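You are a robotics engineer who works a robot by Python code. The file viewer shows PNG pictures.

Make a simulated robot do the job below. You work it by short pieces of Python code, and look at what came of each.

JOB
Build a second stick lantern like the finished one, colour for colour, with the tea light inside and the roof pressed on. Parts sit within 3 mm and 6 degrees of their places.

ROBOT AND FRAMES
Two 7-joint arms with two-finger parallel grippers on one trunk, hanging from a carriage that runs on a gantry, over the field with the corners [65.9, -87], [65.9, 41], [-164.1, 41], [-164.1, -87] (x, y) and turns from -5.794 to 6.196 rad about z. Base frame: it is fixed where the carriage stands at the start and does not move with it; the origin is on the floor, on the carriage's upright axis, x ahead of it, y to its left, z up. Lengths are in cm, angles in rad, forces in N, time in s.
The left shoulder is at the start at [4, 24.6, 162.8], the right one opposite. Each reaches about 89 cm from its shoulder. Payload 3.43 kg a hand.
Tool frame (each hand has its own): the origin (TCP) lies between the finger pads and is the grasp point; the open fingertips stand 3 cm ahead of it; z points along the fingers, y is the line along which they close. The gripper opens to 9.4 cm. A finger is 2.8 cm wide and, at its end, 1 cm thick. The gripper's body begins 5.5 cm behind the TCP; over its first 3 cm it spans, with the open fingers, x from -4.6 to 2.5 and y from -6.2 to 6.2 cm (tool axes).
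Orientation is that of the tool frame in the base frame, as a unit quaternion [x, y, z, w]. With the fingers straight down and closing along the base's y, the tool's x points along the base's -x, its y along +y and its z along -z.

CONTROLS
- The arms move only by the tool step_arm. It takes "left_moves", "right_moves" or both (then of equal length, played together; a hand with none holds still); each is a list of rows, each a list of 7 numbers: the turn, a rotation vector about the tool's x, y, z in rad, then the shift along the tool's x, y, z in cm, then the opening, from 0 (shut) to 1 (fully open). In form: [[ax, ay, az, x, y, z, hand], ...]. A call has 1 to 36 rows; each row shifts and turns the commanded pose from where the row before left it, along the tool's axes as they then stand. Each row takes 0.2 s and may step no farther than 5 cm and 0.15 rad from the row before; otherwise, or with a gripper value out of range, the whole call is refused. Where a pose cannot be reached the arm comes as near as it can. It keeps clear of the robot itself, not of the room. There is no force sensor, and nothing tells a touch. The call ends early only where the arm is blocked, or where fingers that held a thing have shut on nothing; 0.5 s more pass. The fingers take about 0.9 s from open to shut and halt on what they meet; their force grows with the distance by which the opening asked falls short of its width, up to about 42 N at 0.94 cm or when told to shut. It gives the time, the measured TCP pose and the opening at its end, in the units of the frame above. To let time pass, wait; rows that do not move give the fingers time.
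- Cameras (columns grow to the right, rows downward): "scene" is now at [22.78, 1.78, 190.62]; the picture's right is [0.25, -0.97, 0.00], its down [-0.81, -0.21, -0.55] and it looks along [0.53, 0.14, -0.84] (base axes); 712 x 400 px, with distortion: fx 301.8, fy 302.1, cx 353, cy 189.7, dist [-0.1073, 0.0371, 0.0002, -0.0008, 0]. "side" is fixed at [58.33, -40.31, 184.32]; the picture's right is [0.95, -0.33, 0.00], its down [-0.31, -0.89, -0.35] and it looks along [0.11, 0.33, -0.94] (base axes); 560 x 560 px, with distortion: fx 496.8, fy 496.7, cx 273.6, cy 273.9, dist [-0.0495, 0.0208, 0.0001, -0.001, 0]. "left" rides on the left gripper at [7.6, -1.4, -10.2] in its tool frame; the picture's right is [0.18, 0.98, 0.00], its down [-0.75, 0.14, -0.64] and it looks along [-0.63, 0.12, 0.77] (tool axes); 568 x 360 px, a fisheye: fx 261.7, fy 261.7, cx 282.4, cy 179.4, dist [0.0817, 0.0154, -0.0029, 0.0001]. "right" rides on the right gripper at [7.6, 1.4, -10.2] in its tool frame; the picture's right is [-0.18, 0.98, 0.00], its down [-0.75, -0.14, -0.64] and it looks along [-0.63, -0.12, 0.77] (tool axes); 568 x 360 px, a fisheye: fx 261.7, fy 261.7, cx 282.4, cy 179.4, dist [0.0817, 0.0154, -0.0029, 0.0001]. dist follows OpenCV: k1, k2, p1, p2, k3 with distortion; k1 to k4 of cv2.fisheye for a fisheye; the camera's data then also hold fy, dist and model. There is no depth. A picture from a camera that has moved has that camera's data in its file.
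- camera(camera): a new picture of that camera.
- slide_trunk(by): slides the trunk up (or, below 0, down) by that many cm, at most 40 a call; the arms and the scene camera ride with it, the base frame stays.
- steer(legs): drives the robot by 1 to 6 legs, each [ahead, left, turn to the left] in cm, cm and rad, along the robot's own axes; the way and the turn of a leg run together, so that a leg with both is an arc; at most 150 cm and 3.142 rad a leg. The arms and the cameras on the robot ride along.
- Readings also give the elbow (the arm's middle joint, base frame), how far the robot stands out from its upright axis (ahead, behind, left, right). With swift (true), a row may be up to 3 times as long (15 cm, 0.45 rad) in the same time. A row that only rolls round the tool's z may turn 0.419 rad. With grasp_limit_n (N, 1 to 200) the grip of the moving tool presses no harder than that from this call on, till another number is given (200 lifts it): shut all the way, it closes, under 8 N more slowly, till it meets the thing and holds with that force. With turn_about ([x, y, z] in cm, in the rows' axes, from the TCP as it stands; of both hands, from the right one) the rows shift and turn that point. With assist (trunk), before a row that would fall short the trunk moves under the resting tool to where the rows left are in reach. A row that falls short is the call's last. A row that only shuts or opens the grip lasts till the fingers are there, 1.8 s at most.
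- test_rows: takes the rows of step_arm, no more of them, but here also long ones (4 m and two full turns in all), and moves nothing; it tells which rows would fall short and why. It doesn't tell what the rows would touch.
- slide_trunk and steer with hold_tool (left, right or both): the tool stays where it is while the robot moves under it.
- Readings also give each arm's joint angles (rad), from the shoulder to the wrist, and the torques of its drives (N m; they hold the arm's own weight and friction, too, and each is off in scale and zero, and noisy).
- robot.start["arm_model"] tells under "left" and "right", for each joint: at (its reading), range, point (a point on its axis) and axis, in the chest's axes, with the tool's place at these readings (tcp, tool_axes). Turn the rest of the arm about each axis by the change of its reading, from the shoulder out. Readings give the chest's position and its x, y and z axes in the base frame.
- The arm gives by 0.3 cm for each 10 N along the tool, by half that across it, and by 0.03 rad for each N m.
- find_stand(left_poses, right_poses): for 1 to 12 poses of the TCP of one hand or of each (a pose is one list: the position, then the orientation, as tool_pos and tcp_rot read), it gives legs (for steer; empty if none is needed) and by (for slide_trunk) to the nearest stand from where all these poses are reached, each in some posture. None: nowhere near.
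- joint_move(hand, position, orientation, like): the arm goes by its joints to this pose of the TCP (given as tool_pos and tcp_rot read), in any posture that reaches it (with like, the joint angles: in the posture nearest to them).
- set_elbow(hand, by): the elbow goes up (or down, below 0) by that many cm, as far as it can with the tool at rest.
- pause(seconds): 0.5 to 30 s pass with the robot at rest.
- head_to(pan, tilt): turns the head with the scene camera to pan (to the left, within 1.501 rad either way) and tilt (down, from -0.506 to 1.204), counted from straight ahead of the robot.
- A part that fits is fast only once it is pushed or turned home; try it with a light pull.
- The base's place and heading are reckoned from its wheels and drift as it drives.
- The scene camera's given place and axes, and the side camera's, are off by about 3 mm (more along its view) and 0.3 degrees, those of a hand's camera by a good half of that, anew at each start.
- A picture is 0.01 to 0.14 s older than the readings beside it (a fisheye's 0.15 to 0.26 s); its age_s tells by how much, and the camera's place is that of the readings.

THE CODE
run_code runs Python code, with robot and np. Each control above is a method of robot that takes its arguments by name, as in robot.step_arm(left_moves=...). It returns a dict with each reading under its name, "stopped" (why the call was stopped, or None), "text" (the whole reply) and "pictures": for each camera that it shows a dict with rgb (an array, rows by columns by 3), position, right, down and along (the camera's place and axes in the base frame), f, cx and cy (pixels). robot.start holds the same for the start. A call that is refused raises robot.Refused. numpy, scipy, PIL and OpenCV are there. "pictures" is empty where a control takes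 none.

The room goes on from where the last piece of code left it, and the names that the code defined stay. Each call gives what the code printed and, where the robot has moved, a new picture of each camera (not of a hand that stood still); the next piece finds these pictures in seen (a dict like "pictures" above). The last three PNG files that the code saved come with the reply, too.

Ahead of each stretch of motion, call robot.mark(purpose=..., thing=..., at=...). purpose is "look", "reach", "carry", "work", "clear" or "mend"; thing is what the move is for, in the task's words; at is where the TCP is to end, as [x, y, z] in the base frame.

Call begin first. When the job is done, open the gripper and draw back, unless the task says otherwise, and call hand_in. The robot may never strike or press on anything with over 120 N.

Request:
begin()

```text
The code runs in /workdir/runs/start0.
time: 0.0
left_tool_pos: [53.73, 17.38, 119.42]
left_tcp_rot: [0.0, 1.0, 0.0, 0.001]
left_finger_gap: 9.4
left_joint angles: [0.356, -0.103, -0.007, 1.464, -0.36, -1.838, 0.391]
left_joint torques: [17.41, -3.18, -1.36, 7.18, -0.07, -0.12, 0.06]
left_elbow: [18.54, 21.31, 132.25]
right_tool_pos: [45.75, -24.31, 113.69]
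right_tcp_rot: [0.0, 1.0, -0.001, 0.0]
right_finger_gap: 9.39
right_joint angles: [0.075, 0.0, -0.007, 1.676, 0.002, -1.751, 0.007]
right_joint torques: [11.49, -0.17, 0.03, 9.55, -0.05, 0.03, 0.02]
right_elbow: [9.54, -24.61, 129.08]
trunk travel left (down, up): [-78.1, 0.0]
robot x, y, heading: [-0.09, 0.01, -0.003]
stands out: [58.9, 9.4, 30.9, 30.5]
chest position: [-0.07, -0.01, 162.83]
chest axes: [[1.0, 0.0, 0.0], [0.0, 1.0, 0.0], [0.0, 0.0, 1.0]]
head pan, tilt: [0.257, 0.993]
at 0 s; pictures: scene, right, left, side
```

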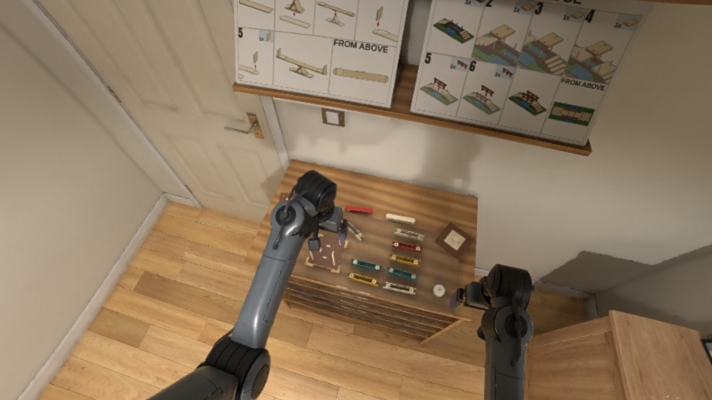

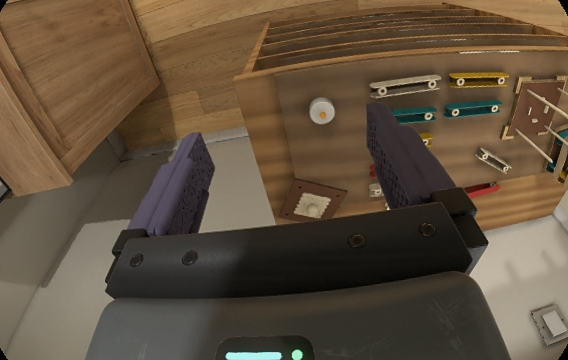

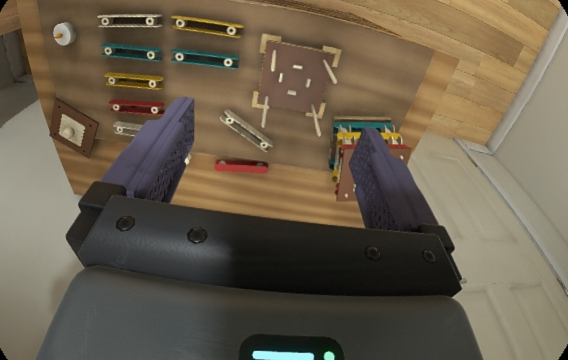

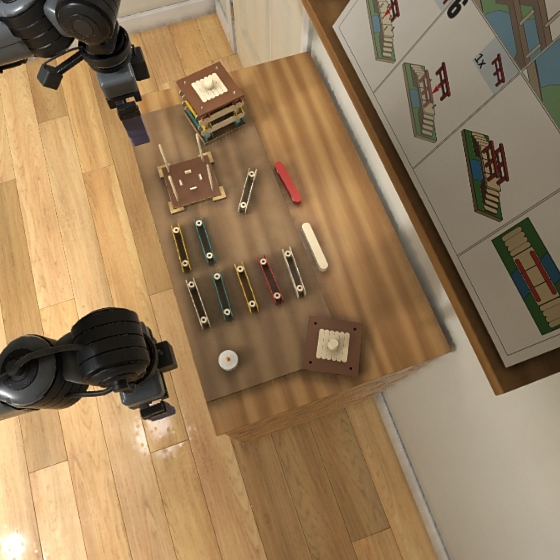

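```python
from PIL import Image
import cv2, os
print(robot.start.keys())
P=robot.start['pictures']
for k,v in P.items():
    print(k,{a:b for a,b in v.items() if a!='rgb'})
def crop(pic,box,s,name):
    im=Image.fromarray(np.asarray(pic['rgb']).astype(np.uint8)).crop(box)
    im=im.resize((im.width*s,im.height*s),Image.LANCZOS); im.save(name)
crop(P['side'],(140,50,320,230),6,'a.png')
crop(P['side'],(160,200,380,400),5,'b.png')
crop(P['left'],(200,0,440,220),5,'c.png')
print(robot.start['arm_model'])
```

```text
dict_keys(['stopped', 'text', 'time', 'left_tool_pos', 'left_tcp_rot', 'left_finger_gap', 'left_joint angles', 'left_joint torques', 'left_elbow', 'right_tool_pos', 'right_tcp_rot', 'right_finger_gap', 'right_joint angles', 'right_joint torques', 'right_elbow', 'trunk travel left (down, up)', 'robot x, y, heading', 'stands out', 'chest position', 'chest axes', 'head pan, tilt', 'pictures', 'arm_model'])
scene {'position': array([ 22.78,   1.78, 190.62]), 'right': array([ 0.2538, -0.9672,  0.    ]), 'down': array([-0.8107, -0.2128, -0.5455]), 'along': array([ 0.5276,  0.1385, -0.8381]), 'f': 301.8, 'cx': 353.0, 'cy': 189.7, 'fy': 302.1, 'dist': array([-0.1073,  0.0371,  0.0002, -0.0008,  0.    ]), 'model': 'radial', 'age_s': 0.04}
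right {'position': array([ 37.91, -23.04, 123.8 ]), 'right': array([1.844e-01, 9.828e-01, 2.000e-04]), 'down': array([ 0.7539, -0.1417,  0.6415]), 'along': array([ 0.6305, -0.1181, -0.7671]), 'f': 261.7, 'cx': 282.4, 'cy': 179.4, 'fy': 261.7, 'dist': array([ 0.0817,  0.0154, -0.0029,  0.0001]), 'model': 'fisheye', 'age_s': 0.203}
left {'position': array([ 46.28,  15.92, 129.75]), 'right': array([-1.864e-01,  9.825e-01, -8.000e-04]), 'down': array([0.7535, 0.1435, 0.6417]), 'along': array([ 0.6305,  0.119 , -0.767 ]), 'f': 261.7, 'cx': 282.4, 'cy': 179.4, 'fy': 261.7, 'dist': array([ 0.0817,  0.0154, -0.0029,  0.0001]), 'model': 'fisheye', 'age_s': 0.211}
side {'position': array([ 58.33, -40.31, 184.32]), 'right': array([ 0.9453, -0.3263,  0.    ]), 'down': array([-0.3058, -0.8859, -0.3487]), 'along': array([ 0.1138,  0.3296, -0.9372]), 'f': 496.8, 'cx': 273.6, 'cy': 273.9, 'fy': 496.7, 'dist': array([-0.0495,  0.0208,  0.0001, -0.001 ,  0.    ]), 'model': 'radial', 'age_s': 0.052}
{'left': {'at': [0.35622, -0.10228, -0.00716, 1.46381, -0.35971, -1.8387, 0.3906], 'range': [[-1.15192, 2.96706], [-0.40143, 2.56563], [-2.56563, 2.56563], [0.03491, 2.51327], [-1.46608, 1.46608], [-2.00713, 2.00713], [-3.00197, 3.00197]], 'point': [[4.0, 17.32, 0.0], [4.0, 24.62, 0.0], [7.53, 23.58, -9.47], [18.68, 21.13, -30.49], [46.86, 20.31, -26.49], [53.83, 17.44, -24.42], [53.83, 17.44, -29.92]], 'axis': [[0.0, -1.0, 0.0], [0.9372, 0.0, 0.3487], [-0.3469, 0.1022, 0.9323], [-0.0424, -0.9947, 0.0932], [-0.2449, 0.1008, 0.9643], [-0.3807, -0.9247, 0.0], [-0.0001, 0.0, 1.0]], 'slides': [False, False, False, False, False, False, False], 'tcp': [53.84, 17.44, -43.42], 'tool_axes': [[-1.0, -0.0001, -0.0001], [-0.0001, 1.0, 0.0], [0.0001, 0.0, -1.0]]}, 'right': {'at': [0.07505, -0.00035, -0.00768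, 1.67569, 0.00122, -1.75057, 0.00663], 'range': [[-1.15192, 2.96706], [-0.40143, 2.56563], [-2.56563, 2.56563], [0.03491, 2.51327], [-1.46608, 1.46608], [-2.00713, 2.00713], [-3.00197, 3.00197]], 'point': [[4.0, -17.32, 0.0], [4.0, -24.62, 0.0], [4.76, -24.61, -10.13], [9.66, -24.58, -33.55], [38.06, -24.36, -31.56], [45.75, -24.31, -30.16], [45.75, -24.31, -35.66]], 'axis': [[0.0, -1.0, 0.0], [-0.9972, 0.0, -0.075], [0.075, 0.0003, -0.9972], [0.0077, -1.0, 0.0002], [0.1789, 0.0011, -0.9839], [0.0065, -1.0, 0.0], [0.0, 0.0, -1.0]], 'slides': [False, False, False, False, False, False, False], 'tcp': [45.75, -24.32, -49.16], 'tool_axes': [[-1.0, 0.0, 0.0], [0.0, 1.0, 0.0], [0.0, 0.0, -1.0]]}}
at 0 s; pictures: a.png, b.png, c.png
```

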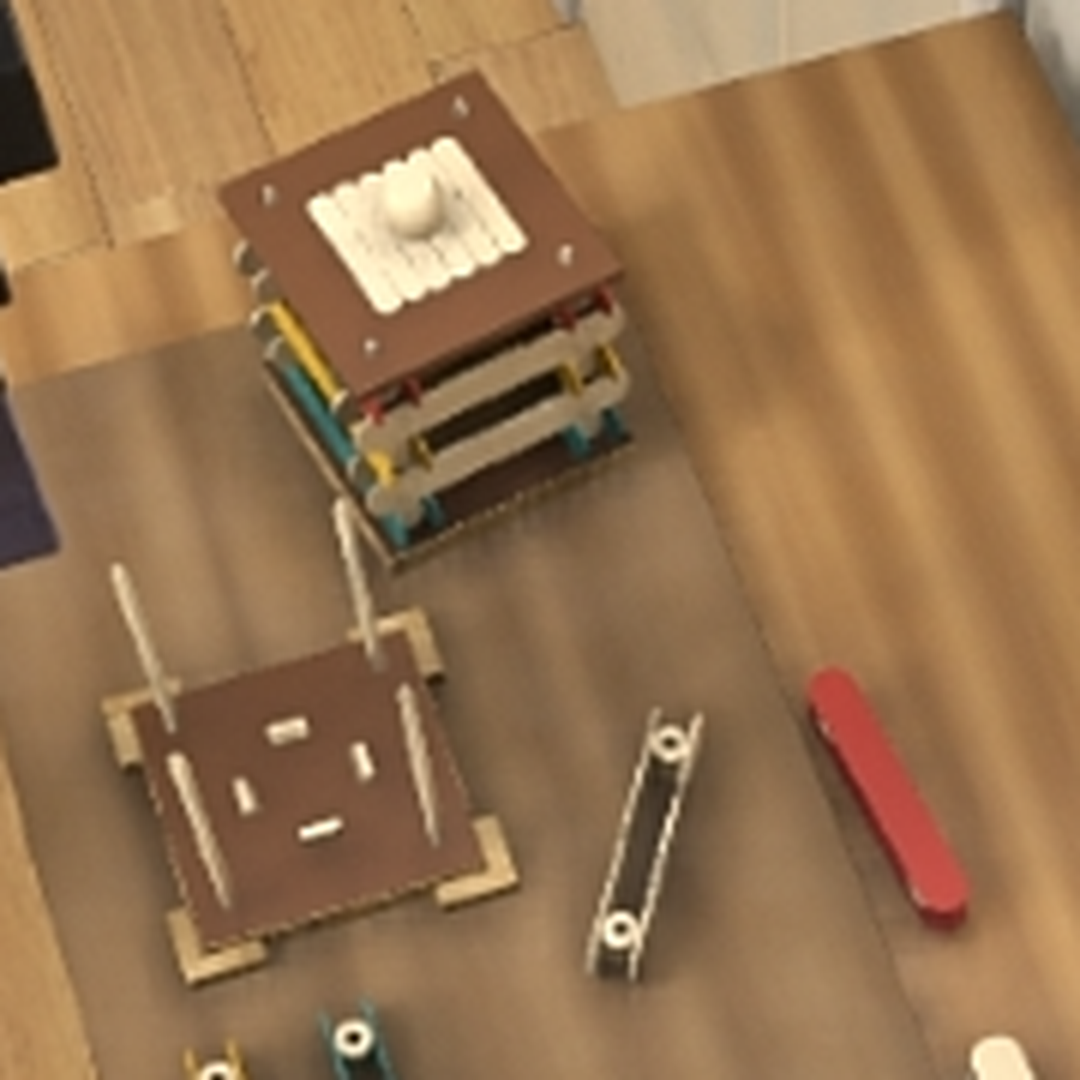

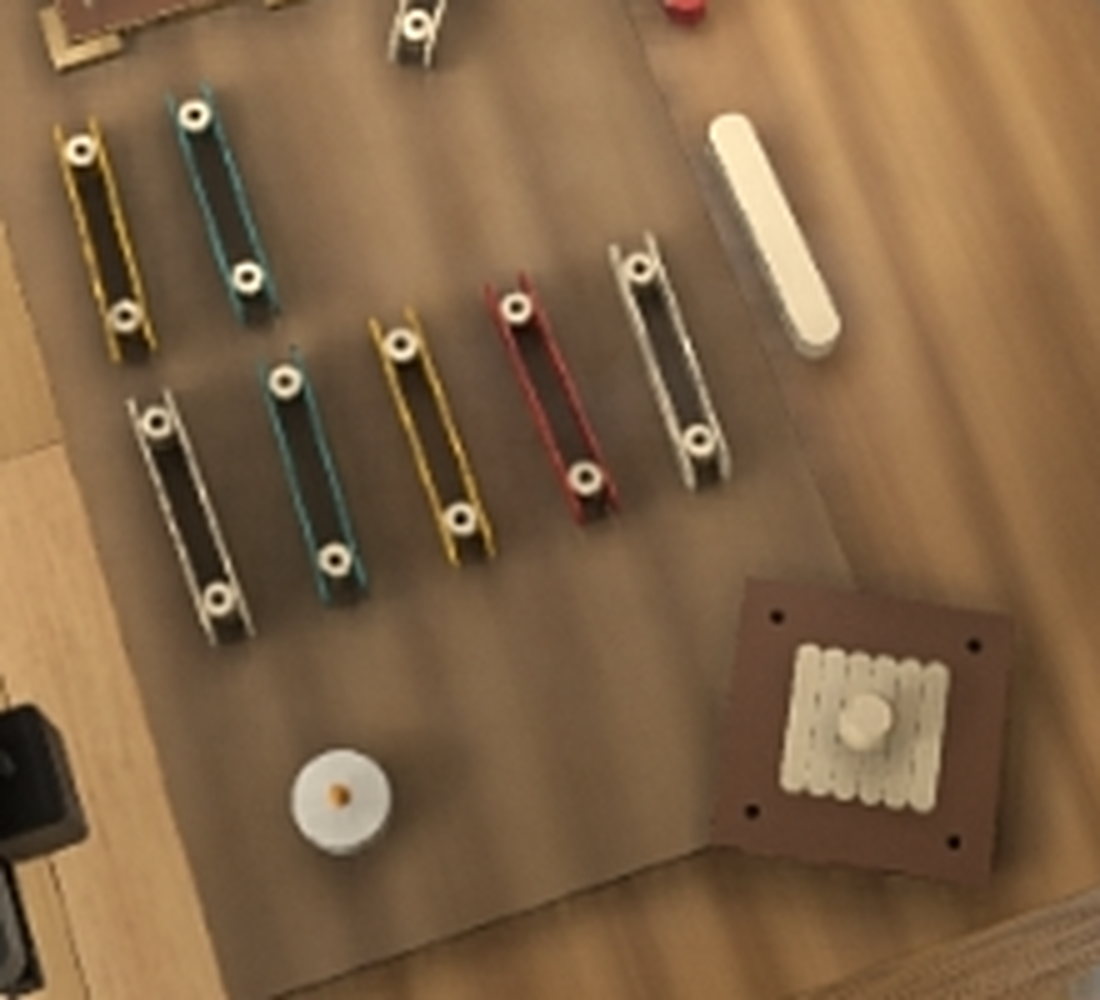

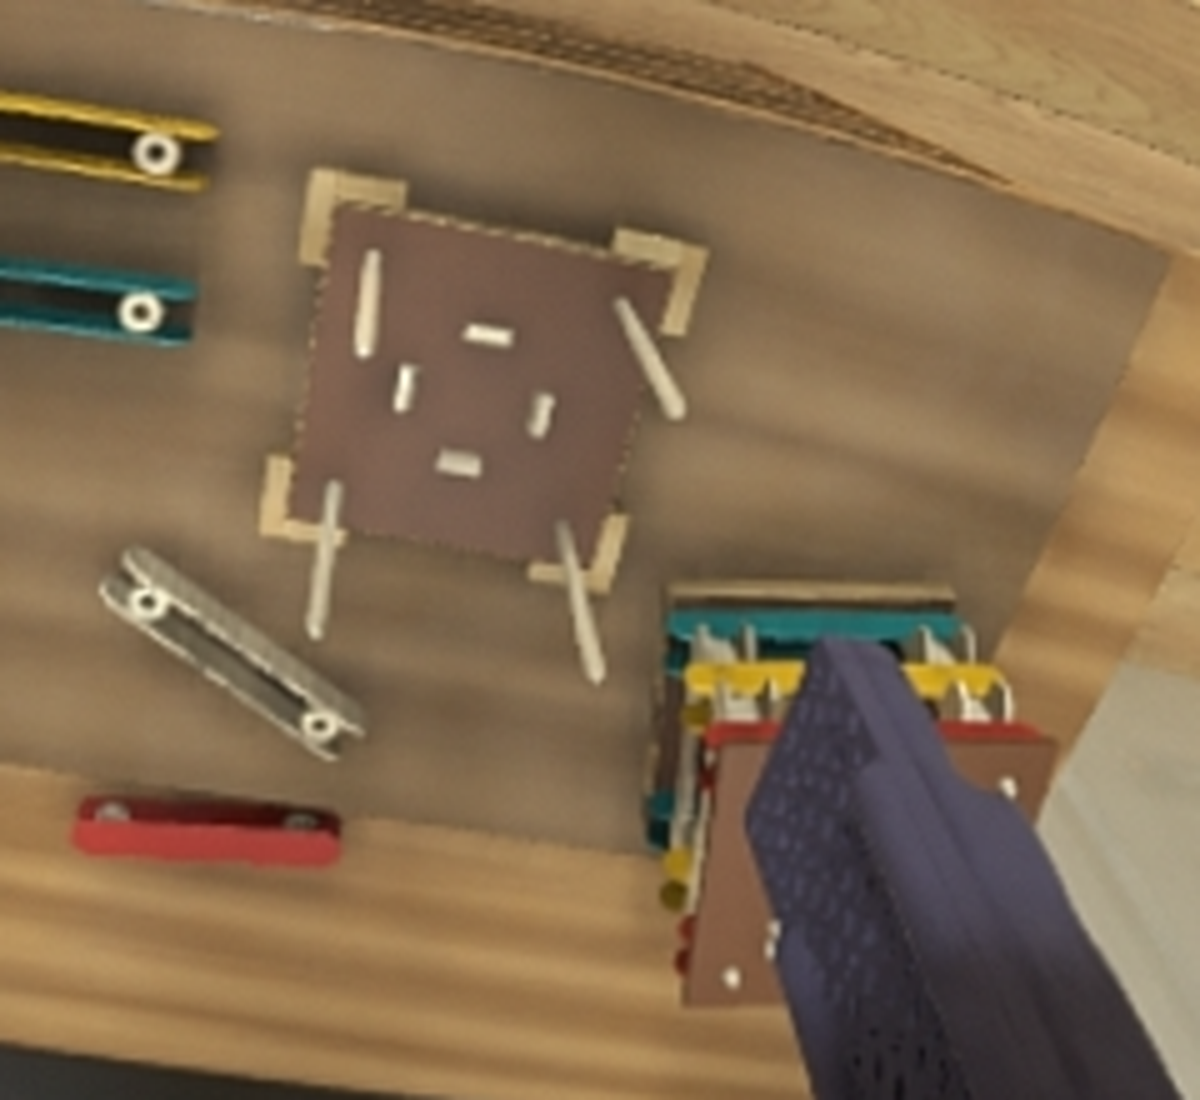

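```python
from scipy.spatial.transform import Rotation as Rot
from scipy.optimize import least_squares
def Kof(p): return np.array([[p['f'],0,p['cx']],[0,p.get('fy',p['f']),p['cy']],[0,0,1.]])
def Rof(p): return np.array([p['right'],p['down'],p['along']])
def ray(p,uv):
    uv=np.array(uv,float).reshape(-1,1,2)
    if p['model']=='fisheye': n=cv2.fisheye.undistortPoints(uv,Kof(p),np.array(p['dist'],float))
    else: n=cv2.undistortPointsIter(uv,Kof(p),np.array(p['dist'],float),None,None,(cv2.TERM_CRITERIA_COUNT|cv2.TERM_CRITERIA_EPS,50,1e-9))
    n=n.reshape(-1,2); d=np.c_[n,np.ones(len(n))]@Rof(p)
    d/=np.linalg.norm(d,axis=1)[:,None]
    return d if len(d)>1 else d[0]
def proj(p,X):
    X=np.array(X,float); sh=X.shape
    c=(X.reshape(-1,3)-p['position'])@Rof(p).T
    k=p['dist']
    if p['model']=='fisheye':
        r=np.hypot(c[:,0],c[:,1])+1e-12; th=np.arctan2(r,c[:,2])
        td=th*(1+k[0]*th**2+k[1]*th**4+k[2]*th**6+k[3]*th**8)
        x=c[:,0]/r*td; y=c[:,1]/r*td
    else:
        a=c[:,0]/c[:,2]; b=c[:,1]/c[:,2]; r2=a*a+b*b
        s=1+k[0]*r2+k[1]*r2**2+k[4]*r2**3
        x=a*s+2*k[2]*a*b+k[3]*(r2+2*a*a); y=b*s+k[2]*(r2+2*b*b)+2*k[3]*a*b
    return np.c_[x*p['f']+p['cx'],y*p['fy']+p['cy']].reshape(sh[:-1]+(2,))
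def onz(p,uv,z):
    d=ray(p,uv); o=np.array(p['position'])
    return o+d*((z-o[2])/d[...,2])[...,None]
def tri(obs):
    A=np.zeros((3,3)); b=np.zeros(3)
    for p,uv in obs:
        d=ray(p,uv); M=np.eye(3)-np.outer(d,d); A+=M; b+=M@p['position']
    X=np.linalg.solve(A,b)
    return X,[np.round(proj(p,X)-uv,1) for p,uv in obs]
np.set_printoptions(precision=2,suppress=True,linewidth=160)
def u(box,s,x,y): return np.array([box[0]+(x+.5)/s-.5,box[1]+(y+.5)/s-.5])
A=lambda x,y:(P['side'],u((140,50),6,x,y))
B=lambda x,y:(P['side'],u((160,200),5,x,y))
C=lambda x,y:(P['left'],u((200,0),5,x,y))
for n,o in dict(yb=[B(80,151),C(157,152)],tb=[B(194,116),C(141,312)],w1=[A(669,742),C(319,724)],w2=[A(621,930),C(148,601)],
   p1top=[A(177,760),C(364,352)],p1b=[A(227,905),C(373,254)],p2top=[A(118,568),C(677,412)],p2b=[A(173,728),C(621,302)],
   p3top=[A(342,502),C(598,678)],p3b=[A(377,665),C(561,524)],p4top=[A(405,690),C(315,633)],p4b=[A(435,843),C(335,485)],rp=[A(268,190),C(1008,787)],rp2=[A(566,252),C(732,977)]).items():
    print(n,*tri(o))
crop(P['scene'],(270,160,490,310),5,'a.png')
crop(P['right'],(270,50,568,240),4,'b.png')
crop(P['left'],(30,0,270,190),5,'c.png')
```

```text
yb [53.36  9.53 88.71] [array([-0.6,  0.4]), array([0.2, 1. ])]
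tb [58.39  9.55 88.62] [array([-0.6,  0.6]), array([0.3, 1. ])]
w1 [72.82 17.45 88.47] [array([-0.6,  1.2]), array([0.7, 1.4])]
w2 [68.77 10.65 88.39] [array([-0.6,  0.8]), array([0.5, 1.1])]
p1top [55.7  16.49 98.16] [array([-0.4,  0.5]), array([0.3, 1. ])]
p1b [55.52 16.41 88.36] [array([-0.7,  0.6]), array([0.3, 1.3])]
p2top [55.67 24.39 98.28] [array([-0.6,  0.8]), array([0.5, 1.5])]
p2b [55.51 24.29 88.32] [array([-0.8,  0.9]), array([0.4, 1.6])]
p3top [63.7  24.58 98.02] [array([-0.4,  1.1]), array([0.8, 1.5])]
p3b [63.46 24.39 88.19] [array([-0.8,  1.3]), array([0.8, 1.9])]
p4top [63.65 16.52 98.18] [array([-0.4,  0.8]), array([0.5, 1.2])]
p4b [63.45 16.51 88.08] [array([-0.6,  0.8]), array([0.4, 1.1])]
rp [64.93 38.79 97.64] [array([-0. ,  1.8]), array([1.6, 1.7])]
rp2 [74.37 32.58 97.6 ] [array([-0.1,  1.5]), array([1.2, 1.4])]
at 0 s; pictures: a.png, b.png, c.png
```

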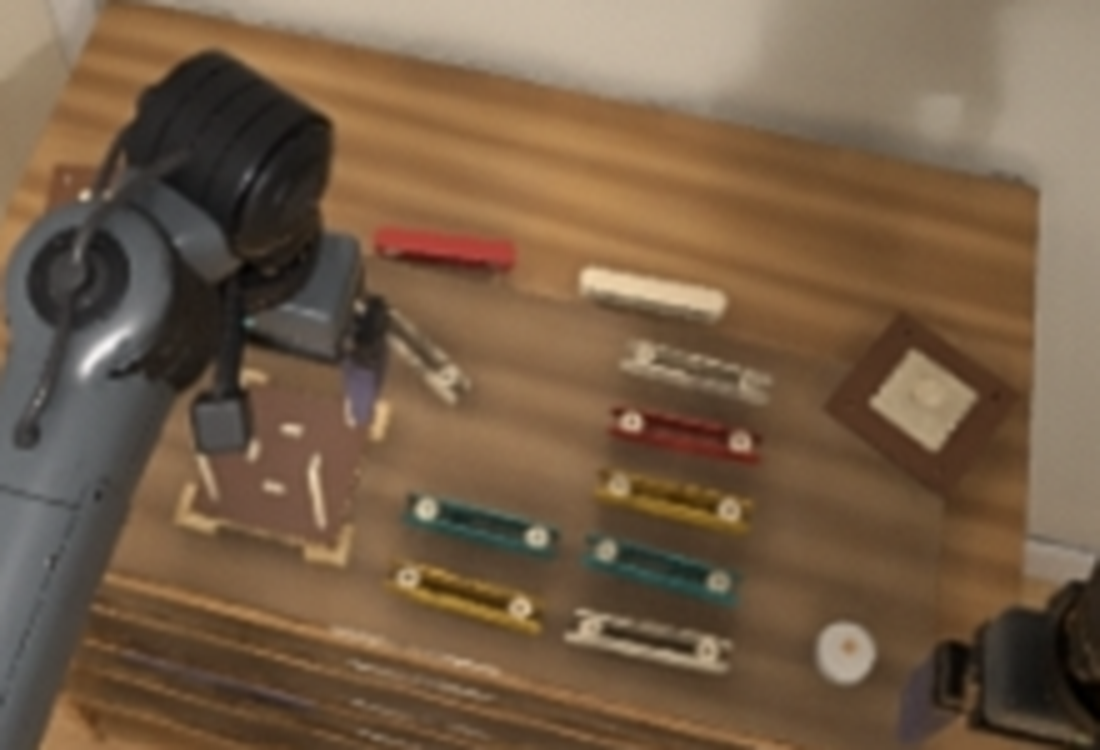

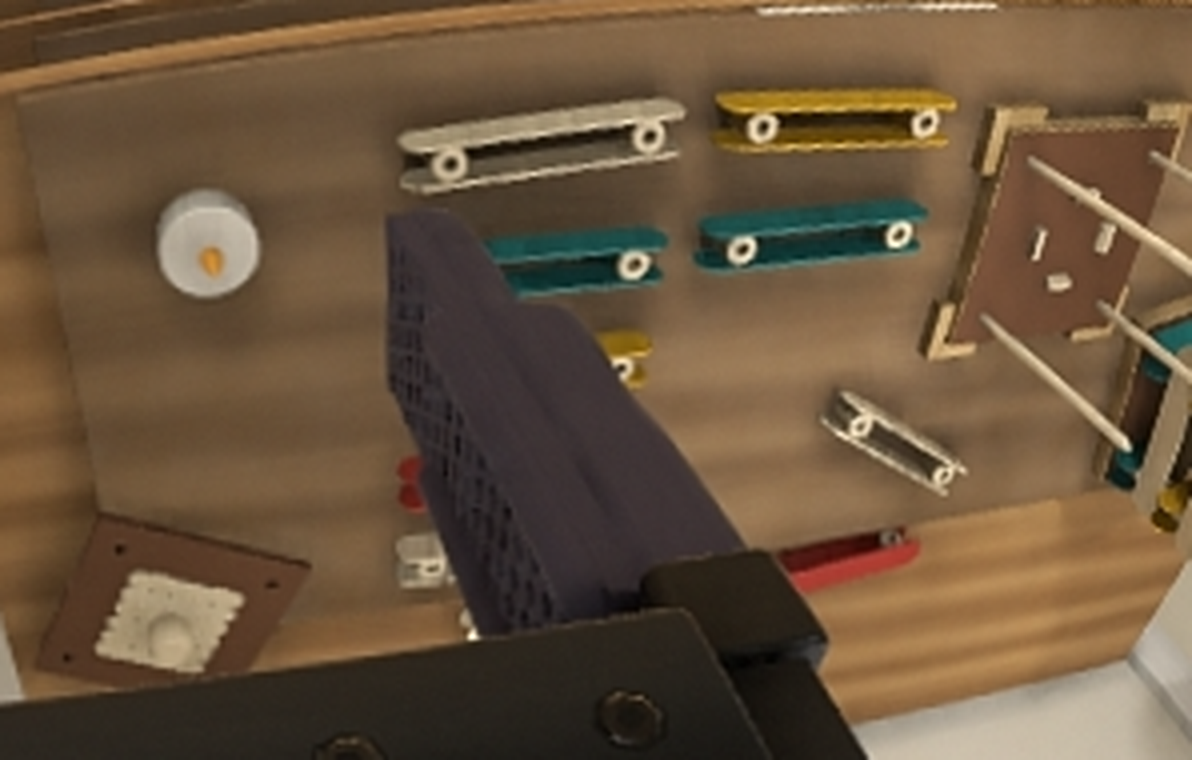

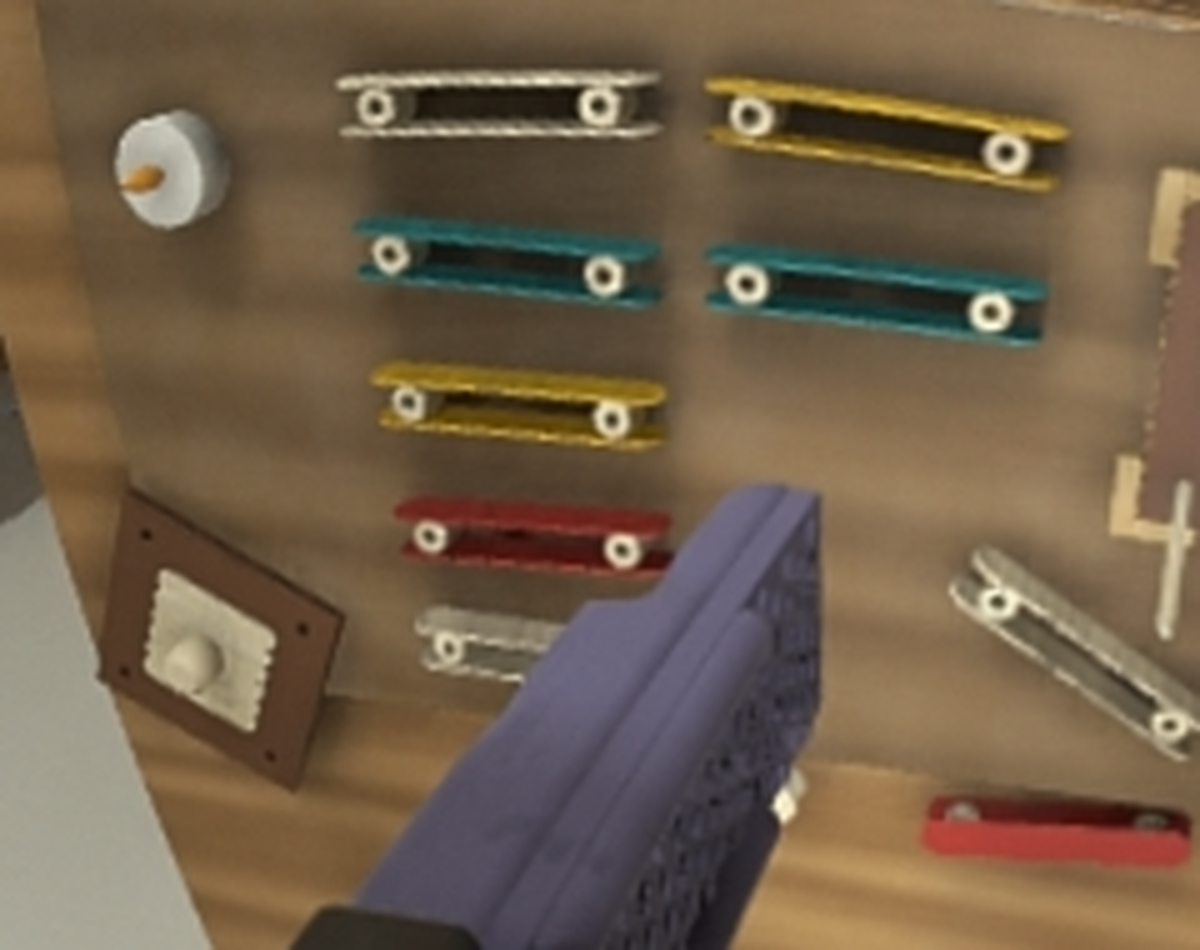

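```python
crop(P['scene'],(270,160,370,270),9,'a.png')
crop(P['side'],(20,0,170,160),6,'b.png')
crop(P['side'],(60,300,200,440),7,'c.png')
```

```text
at 0 s; pictures: a.png, b.png, c.png
```

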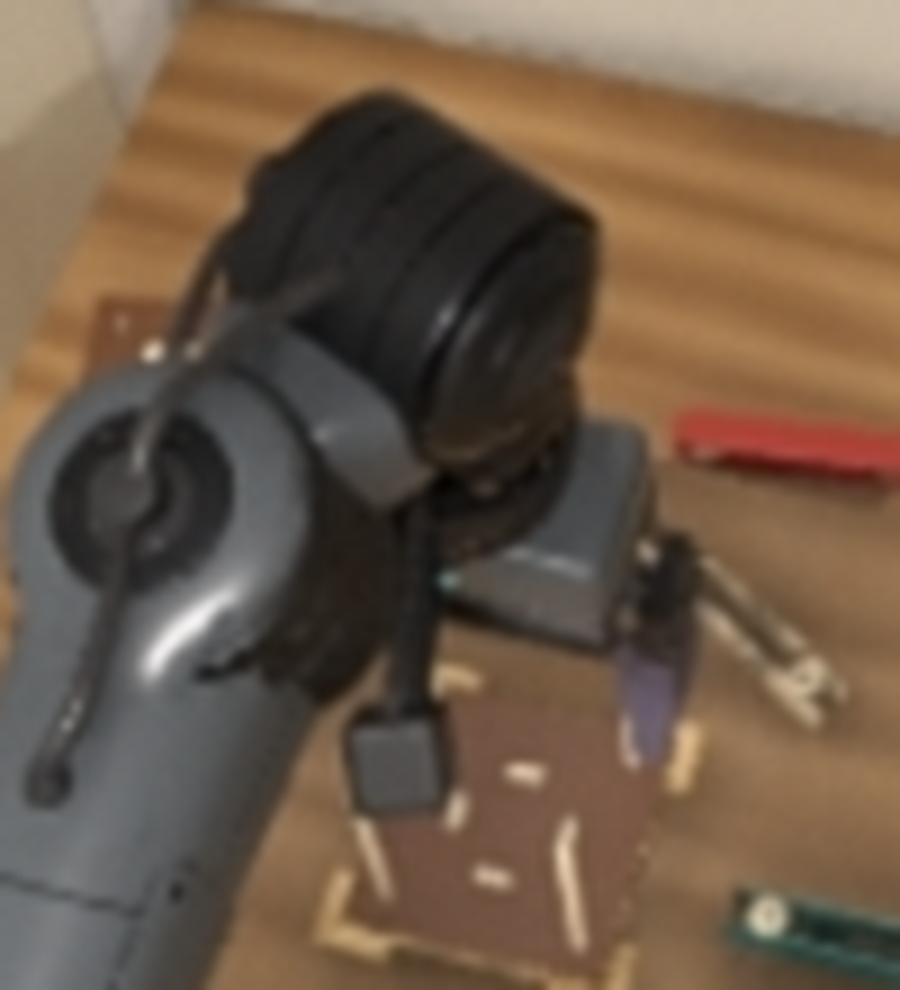

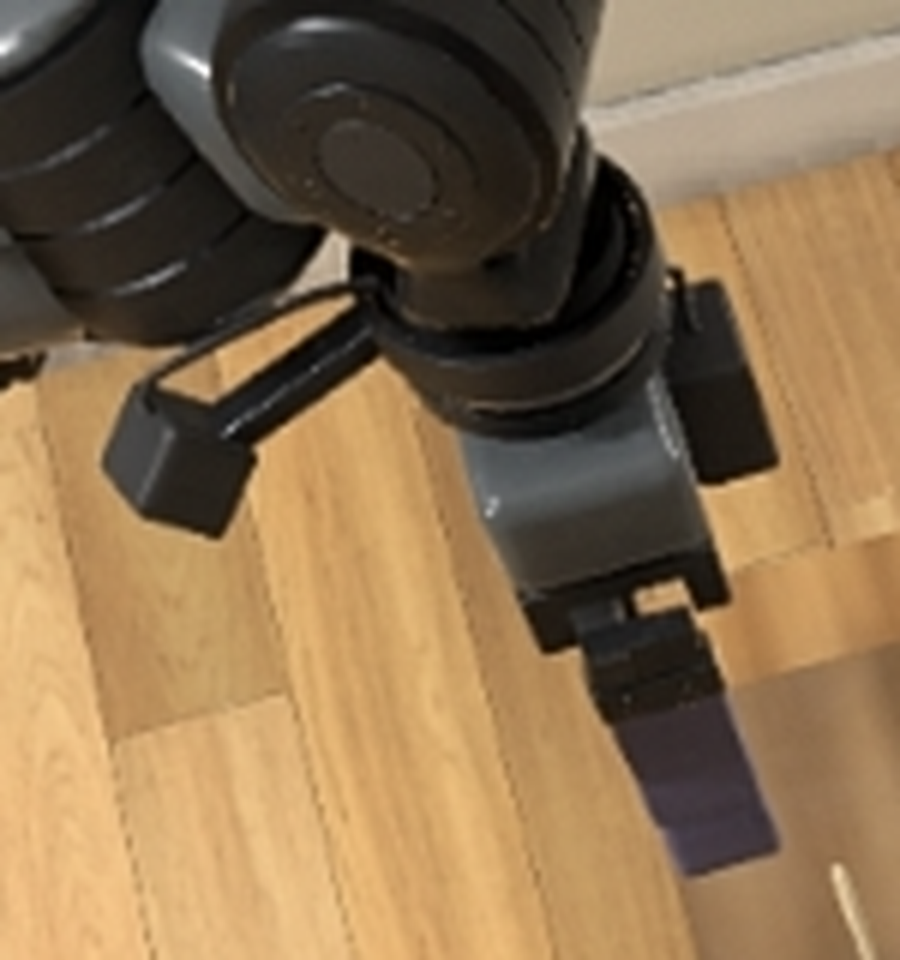

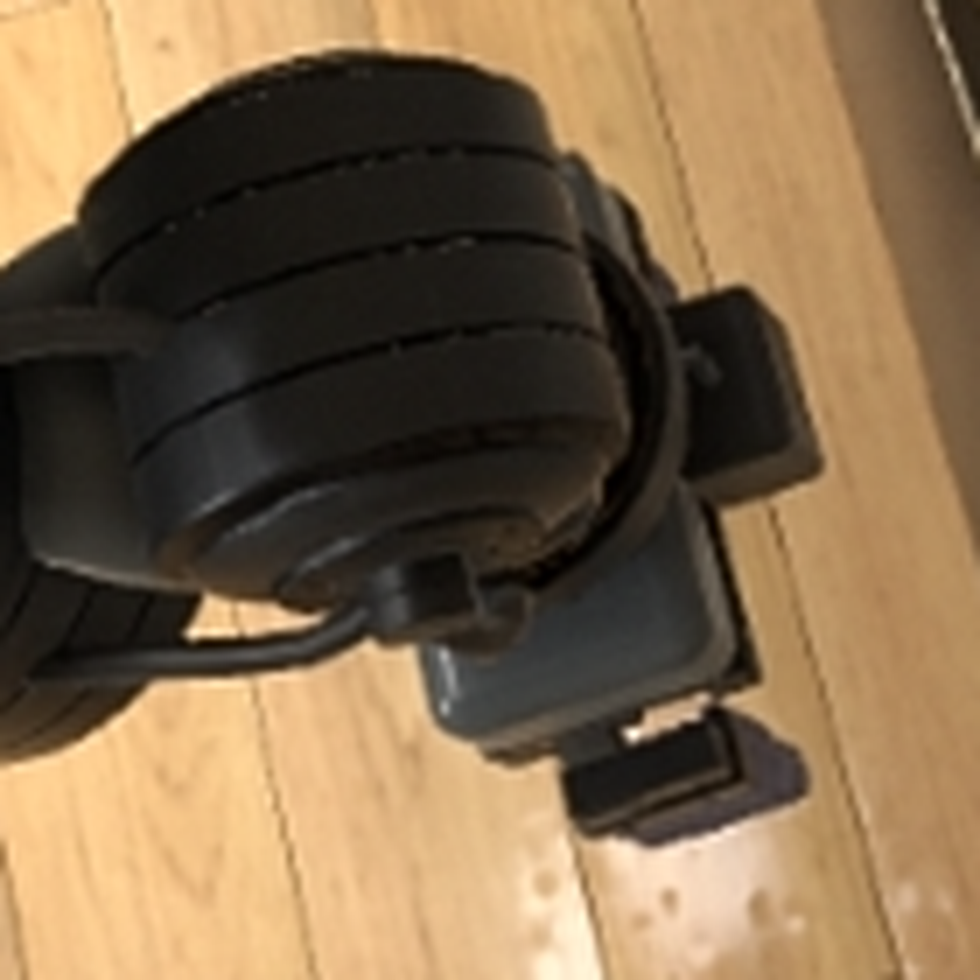

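```python
S=robot.start
def pose(r,h): return np.array(r[h+'_tool_pos'],float),Rot.from_quat(r[h+'_tcp_rot']).as_matrix()
def onplane(p,uv,pt,n):
    d=ray(p,uv); o=np.array(p['position']); return o+d*((np.array(pt)-o)@n/(d@n))
pl,Rl=pose(S,'left')
for nm,xy,yy in [('tip1',(688,876),-5.7),('tip2',(780,848),-5.7),('body1',(543,652),-5),('body2',(730,600),-5),('boxlow',(778,464),-1.7),('boxhigh',(750,365),-1.7),('boxhigh2',(722,280),1.7)]:
    X=onplane(P['side'],u((20,0),6,*xy),pl+Rl[:,1]*yy,Rl[:,1]); print(nm,(X-pl)@Rl)
# beads: refine centre by ring fit
def ringfit(p,uv0,z,n=np.array([0,0,1.]),ro=0.7,ri=0.28,X0=None,rad=1.0):
    img=np.asarray(p['rgb'],float); g=img.min(2)
    X0=onz(p,uv0,z) if X0 is None else X0
    e1=np.cross(n,[0.3,1,0.1]); e1/=np.linalg.norm(e1); e2=np.cross(n,e1)
    c0=proj(p,X0); J=np.c_[proj(p,X0+e1*.3)-proj(p,X0-e1*.3),proj(p,X0+e2*.3)-proj(p,X0-e2*.3)]/.6
    Ji=np.linalg.inv(J); sc=np.sqrt(abs(np.linalg.det(J))); w=int(np.linalg.norm(J,2)*ro*rad+3)
    c=np.array(uv0,float)
    from scipy.special import erf
    for it in range(3):
        xs,ys=np.meshgrid(np.arange(int(c[0])-w,int(c[0])+w+2),np.arange(int(c[1])-w,int(c[1])+w+2))
        q=np.c_[xs.ravel(),ys.ravel()]; r=np.linalg.norm((q-c)@Ji.T,axis=1); m=(r<ro*rad+0.8/sc)&(q[:,0]>=0)&(q[:,1]>=0)&(q[:,0]<g.shape[1])&(q[:,1]<g.shape[0])
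        q=q[m]; v=g[q[:,1],q[:,0]]
        def f(a):
            r=np.linalg.norm((q-a[:2])@Ji.T,axis=1); s=1.0/sc
            i=.5*(1-erf((r-a[2])/s)); o=.5*(1+erf((r-a[3])/s))
            return np.r_[a[4]*(1-i-o)+a[5]*i+a[6]*o-v,(a[2]-ri)*100,(a[3]-ro)*100]
        a=least_squares(f,[*c,ri,ro,v.max(),v.min(),v.min()],loss='soft_l1',f_scale=15).x; c=a[:2]
    return c,a[2:4]
SC=lambda x,y:(P['scene'],u((270,160),5,x,y))
RR=lambda x,y:(P['right'],u((270,50),4,x,y))
LL=lambda x,y:(P['left'],u((30,0),5,x,y))
for k in P: P[k]['name']=k
beads=dict(
 y1a=[B(80,151),LL(1007,152),SC(408,577),RR(925,121)], y1b=[B(124,316),LL(751,116),SC(520,607),RR(762,127)],
 t1a=[B(194,116),LL(991,312),SC(427,508),RR(899,234)], t1b=[B(246,278),LL(747,284),SC(537,537),RR(741,249)],
 n1a=[B(156,422),LL(599,105),SC(592,626),RR(648,137)], n1b=[B(217,599),LL(375,106),SC(707,650),RR(449,164)],
 t2a=[B(284,381),LL(604,274),SC(606,550),RR(633,265)], t2b=[B(335,559),LL(391,254),SC(719,581)],
 y2a=[B(400,344),LL(612,419),SC(619,484)], y2b=[B(460,519),LL(408,402),SC(730,509)],
 r1a=[B(516,307),LL(622,550),SC(631,421)], r1b=[B(585,478),LL(430,537),SC(741,441)],
 n2a=[B(639,268),SC(643,356)], n2b=[B(700,440),LL(447,648),SC(751,380)],
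 n3a=[A(669,742),C(319,724),RR(942,475)], n3b=[A(621,930),C(148,601),RR(860,426),SC(449,377)])
obs={}
for k,o in beads.items():
    oo=[]
    for p,uv in o:
        c,r=ringfit(p,uv,88.6)
        if np.linalg.norm(c-uv)>0.8: c=uv
        oo.append((p,c))
        if p['name']=='left': print(k,r,end=' ')
    obs[k]=oo; print(k,*tri(oo))
```

```text
tip1 [ 1.26 -5.7   2.6 ]
tip2 [-1.31 -5.7   2.54]
body1 [ 2.34 -5.   -6.23]
body2 [-2.32 -5.   -6.22]
boxlow [-4.44 -1.7  -6.65]
boxhigh [-4.53 -1.7  -9.92]
boxhigh2 [-4.51  1.7  -9.37]
y1a [0.25 0.62] y1a [53.34  9.88 88.19] [array([-0.7,  0.4]), array([3.2, 0.5]), array([1.6, 0. ]), array([0.8, 0.2])]
y1b [0.3  0.61] y1b [53.11  1.89 88.27] [array([-0.8,  0.2]), array([2.9, 0.6]), array([1.6, 0.3]), array([1.1, 0.5])]
t1a [0.26 0.64] t1a [58.39  9.9  88.17] [array([-0.7,  0.4]), array([3.1, 0.6]), array([1.6, 0.1]), array([0.7, 0.1])]
t1b [0.25 0.65] t1b [58.38  1.9  88.22] [array([-0.9,  0.4]), array([2.9, 0.2]), array([ 1.6, -0. ]), array([0.9, 0.4])]
n1a [0.26 0.62] n1a [53.09 -3.08 88.32] [array([-0.8,  0.2]), array([2.6, 0.2]), array([1.5, 0.2]), array([1.1, 0.7])]
n1b [0.28 0.57] n1b [ 53.35 -11.01  88.33] [array([-1. , -0.1]), array([ 2.5, -0.2]), array([1.7, 0.1]), array([1.2, 0.6])]
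t2a [0.28 0.66] t2a [58.55 -3.03 88.24] [array([-1. ,  0.2]), array([2.9, 0.2]), array([1.7, 0.1]), array([1.1, 0.6])]
t2b [0.28 0.63] t2b [ 58.23 -10.91  88.53] [array([-1.4, -0.7]), array([2.1, 0.1]), array([ 1.6, -0.2])]
y2a [0.23 0.66] y2a [63.48 -2.95 88.47] [array([-1.5, -0.5]), array([2.5, 0.4]), array([ 1.7, -0.2])]
y2b [0.29 0.59] y2b [ 63.54 -10.89  88.54] [array([-1.3, -0.8]), array([2. , 0.3]), array([1.6, 0. ])]
r1a [0.25 0.67] r1a [68.53 -2.95 88.42] [array([-1.4, -0.4]), array([2.4, 0.5]), array([ 1.6, -0.1])]
r1b [0.28 0.6 ] r1b [ 68.85 -10.89  88.46] [array([-1.3, -0.7]), array([2. , 0.5]), array([1.5, 0. ])]
n2a [74.56 -2.44 86.76] [array([ 0.2, -0.3]), array([0.1, 0.2])]
n2b [0.19 0.68] n2b [ 73.76 -10.93  88.46] [array([-1.3, -0.5]), array([1.9, 1.2]), array([1.4, 0.4])]
n3a [0.26 0.59] n3a [72.86 17.52 88.27] [array([-0.7,  1.2]), array([1. , 0.9]), array([-0.2,  0.5])]
n3b [0.27 0.6 ] n3b [68.76 10.94 88.08] [array([-0.9,  0.6]), array([2.4, 0.4]), array([0.3, 0.3]), array([ 1.2, -0.1])]
at 0 s; pictures: none, as the robot has not moved
```

```python
extra=dict(
 p1top=[A(177,757),C(364,354),SC(317,456)],p1b=[A(227,905),C(373,254),SC(323,524),RR(1033,161)],p2top=[A(117,566),C(678,414)],p2b=[A(173,728),C(621,302),RR(1155,156),SC(213,497)],
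 p3top=[A(341,499),C(599,681)],p3b=[A(377,665),C(561,524),RR(1103,305)],p4top=[A(404,687),C(315,636),RR(1129,447)],p4b=[A(435,843),C(335,485),RR(987,318)],
 h1=[B(777,616),LL(303,629),RR(272,584)],h2=[B(752,811),LL(146,535),RR(119,549)],h3=[B(954,842),LL(124,671),RR(68,658)],h4=[B(974,646),LL(270,756)],
 tea=[B(341,799),LL(159,171),RR(209,250),SC(846,651)],flame=[B(338,792),LL(121,187),RR(213,277)],knob=[B(865,720),LL(186,672),RR(170,645)])
obs.update(extra)
def pert(p,d):
    q=dict(p); R=Rot.from_rotvec(d[:3]).as_matrix()
    for k in ('right','down','along'): q[k]=R@p[k]
    q['position']=p['position']+d[3:]; return q
names=list(obs); cams=['scene','side','left','right']
sig={'scene':(.004,.25),'side':(.004,.25),'left':(.003,.17),'right':(.003,.17)}
def res(x):
    cp={c:pert(P[c],x[6*i:6*i+6]) for i,c in enumerate(cams)}
    X=dict(zip(names,x[24:].reshape(-1,3))); r=[]
    for k in names:
        for p,uv in obs[k]: r+=list((proj(cp[p['name']],X[k])-uv)/(0.15 if k in beads else 0.35))
    for i,c in enumerate(cams): r+=list(x[6*i:6*i+3]/sig[c][0])+list(x[6*i+3:6*i+6]/sig[c][1])
    zs=np.array([X[k][2] for k in beads]); r+=list((zs-zs.mean())/0.01)
    for k in beads:
        if k[-1]=='a': r.append((np.linalg.norm(X[k]-X[k[:-1]+'b'])-8)/0.02)
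    return np.array(r)
x0=np.r_[np.zeros(24),np.concatenate([tri(obs[k])[0] for k in names])]
sol=least_squares(res,x0,loss='soft_l1',f_scale=2); x=sol.x
print(np.sqrt(np.mean(sol.fun**2)))
np.set_printoptions(precision=3)
for i,c in enumerate(cams): print(c,x[6*i:6*i+6])
P0={c:pert(P[c],x[6*i:6*i+6]) for i,c in enumerate(cams)}
W=dict(zip(names,x[24:].reshape(-1,3)))
for k in names: print(k,W[k])
print('shelf',tri([(P0['scene'],np.array([590,153.])),(P0['side'],np.array([497,393.]))]))
print('table far right',tri([(P0['scene'],np.array([477.5,197.])),(P0['side'],np.array([452,351.]))]))
print('jig',tri([(P0['side'],A(188,972)[1]),(P0['left'],C(311,170)[1]),(P0['right'],RR(998,110)[1])]))
for nm,o in dict(ra=A(826,668),rb=A(950,914),na=B(725,114),nb=B(824,344)).items(): print(nm,onz(P0['side'],o[1],88.3))
for nm,o in dict(ra=C(340,848),rb=C(74,835)).items(): print(nm,onz(P0['left'],o[1],88.3))
```

```text
0.8334652693302799
scene [-0.004 -0.001 -0.003 -0.086 -0.179  0.171]
side [-0.001  0.002  0.001  0.142 -0.118 -0.122]
left [ 0.004 -0.003 -0.002 -0.05   0.192 -0.121]
right [-0.003 -0.001  0.001  0.025 -0.036  0.098]
y1a [53.405  9.743 87.992]
y1b [53.163  1.746 87.991]
t1a [58.458  9.748 87.992]
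t1b [58.472  1.749 87.991]
n1a [53.158 -3.219 87.991]
n1b [ 53.44  -11.211  87.99 ]
t2a [58.632 -3.211 87.99 ]
t2b [ 58.352 -11.2    87.99 ]
y2a [63.645 -3.193 87.991]
y2b [ 63.688 -11.189  87.991]
r1a [68.701 -3.193 87.991]
r1b [ 69.007 -11.182  87.99 ]
n2a [74.162 -3.195 87.99 ]
n2b [ 73.907 -11.198  87.991]
n3a [72.967 17.656 87.99 ]
n3b [68.825 10.815 87.989]
p1top [55.797 16.735 97.739]
p1b [55.551 16.666 87.732]
p2top [55.713 24.726 97.819]
p2b [55.542 24.625 87.755]
p3top [63.732 24.808 97.815]
p3b [63.487 24.628 87.814]
p4top [63.694 16.748 97.856]
p4b [63.478 16.738 87.767]
h1 [ 74.521 -18.941  86.866]
h2 [ 70.8   -26.036  86.882]
h3 [ 77.847 -29.752  86.902]
h4 [ 81.56  -22.696  86.876]
tea [ 55.687 -20.487  87.889]
flame [ 55.774 -20.584  89.845]
knob [ 76.073 -24.34   88.594]
shelf (array([ 79.024, -41.832, 139.603]), [array([0.3, 0.6]), array([ 0.9, -1.4])])
table far right (array([ 99.098, -33.12 ,  85.052]), [array([0. , 0.1]), array([ 0.2, -0.3])])
jig (array([53.4  , 14.482, 87.231]), [array([-0.1,  0.9]), array([0.6, 0.3]), array([0.6, 0.4])])
ra [79.484 18.664 88.3  ]
rb [80.317  7.33  88.3  ]
na [79.979  2.206 88.3  ]
nb [80.202 -9.036 88.3  ]
ra [78.38  19.267 88.3  ]
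rb [79.648  8.57  88.3  ]
at 0 s; pictures: none, as the robot has not moved
```

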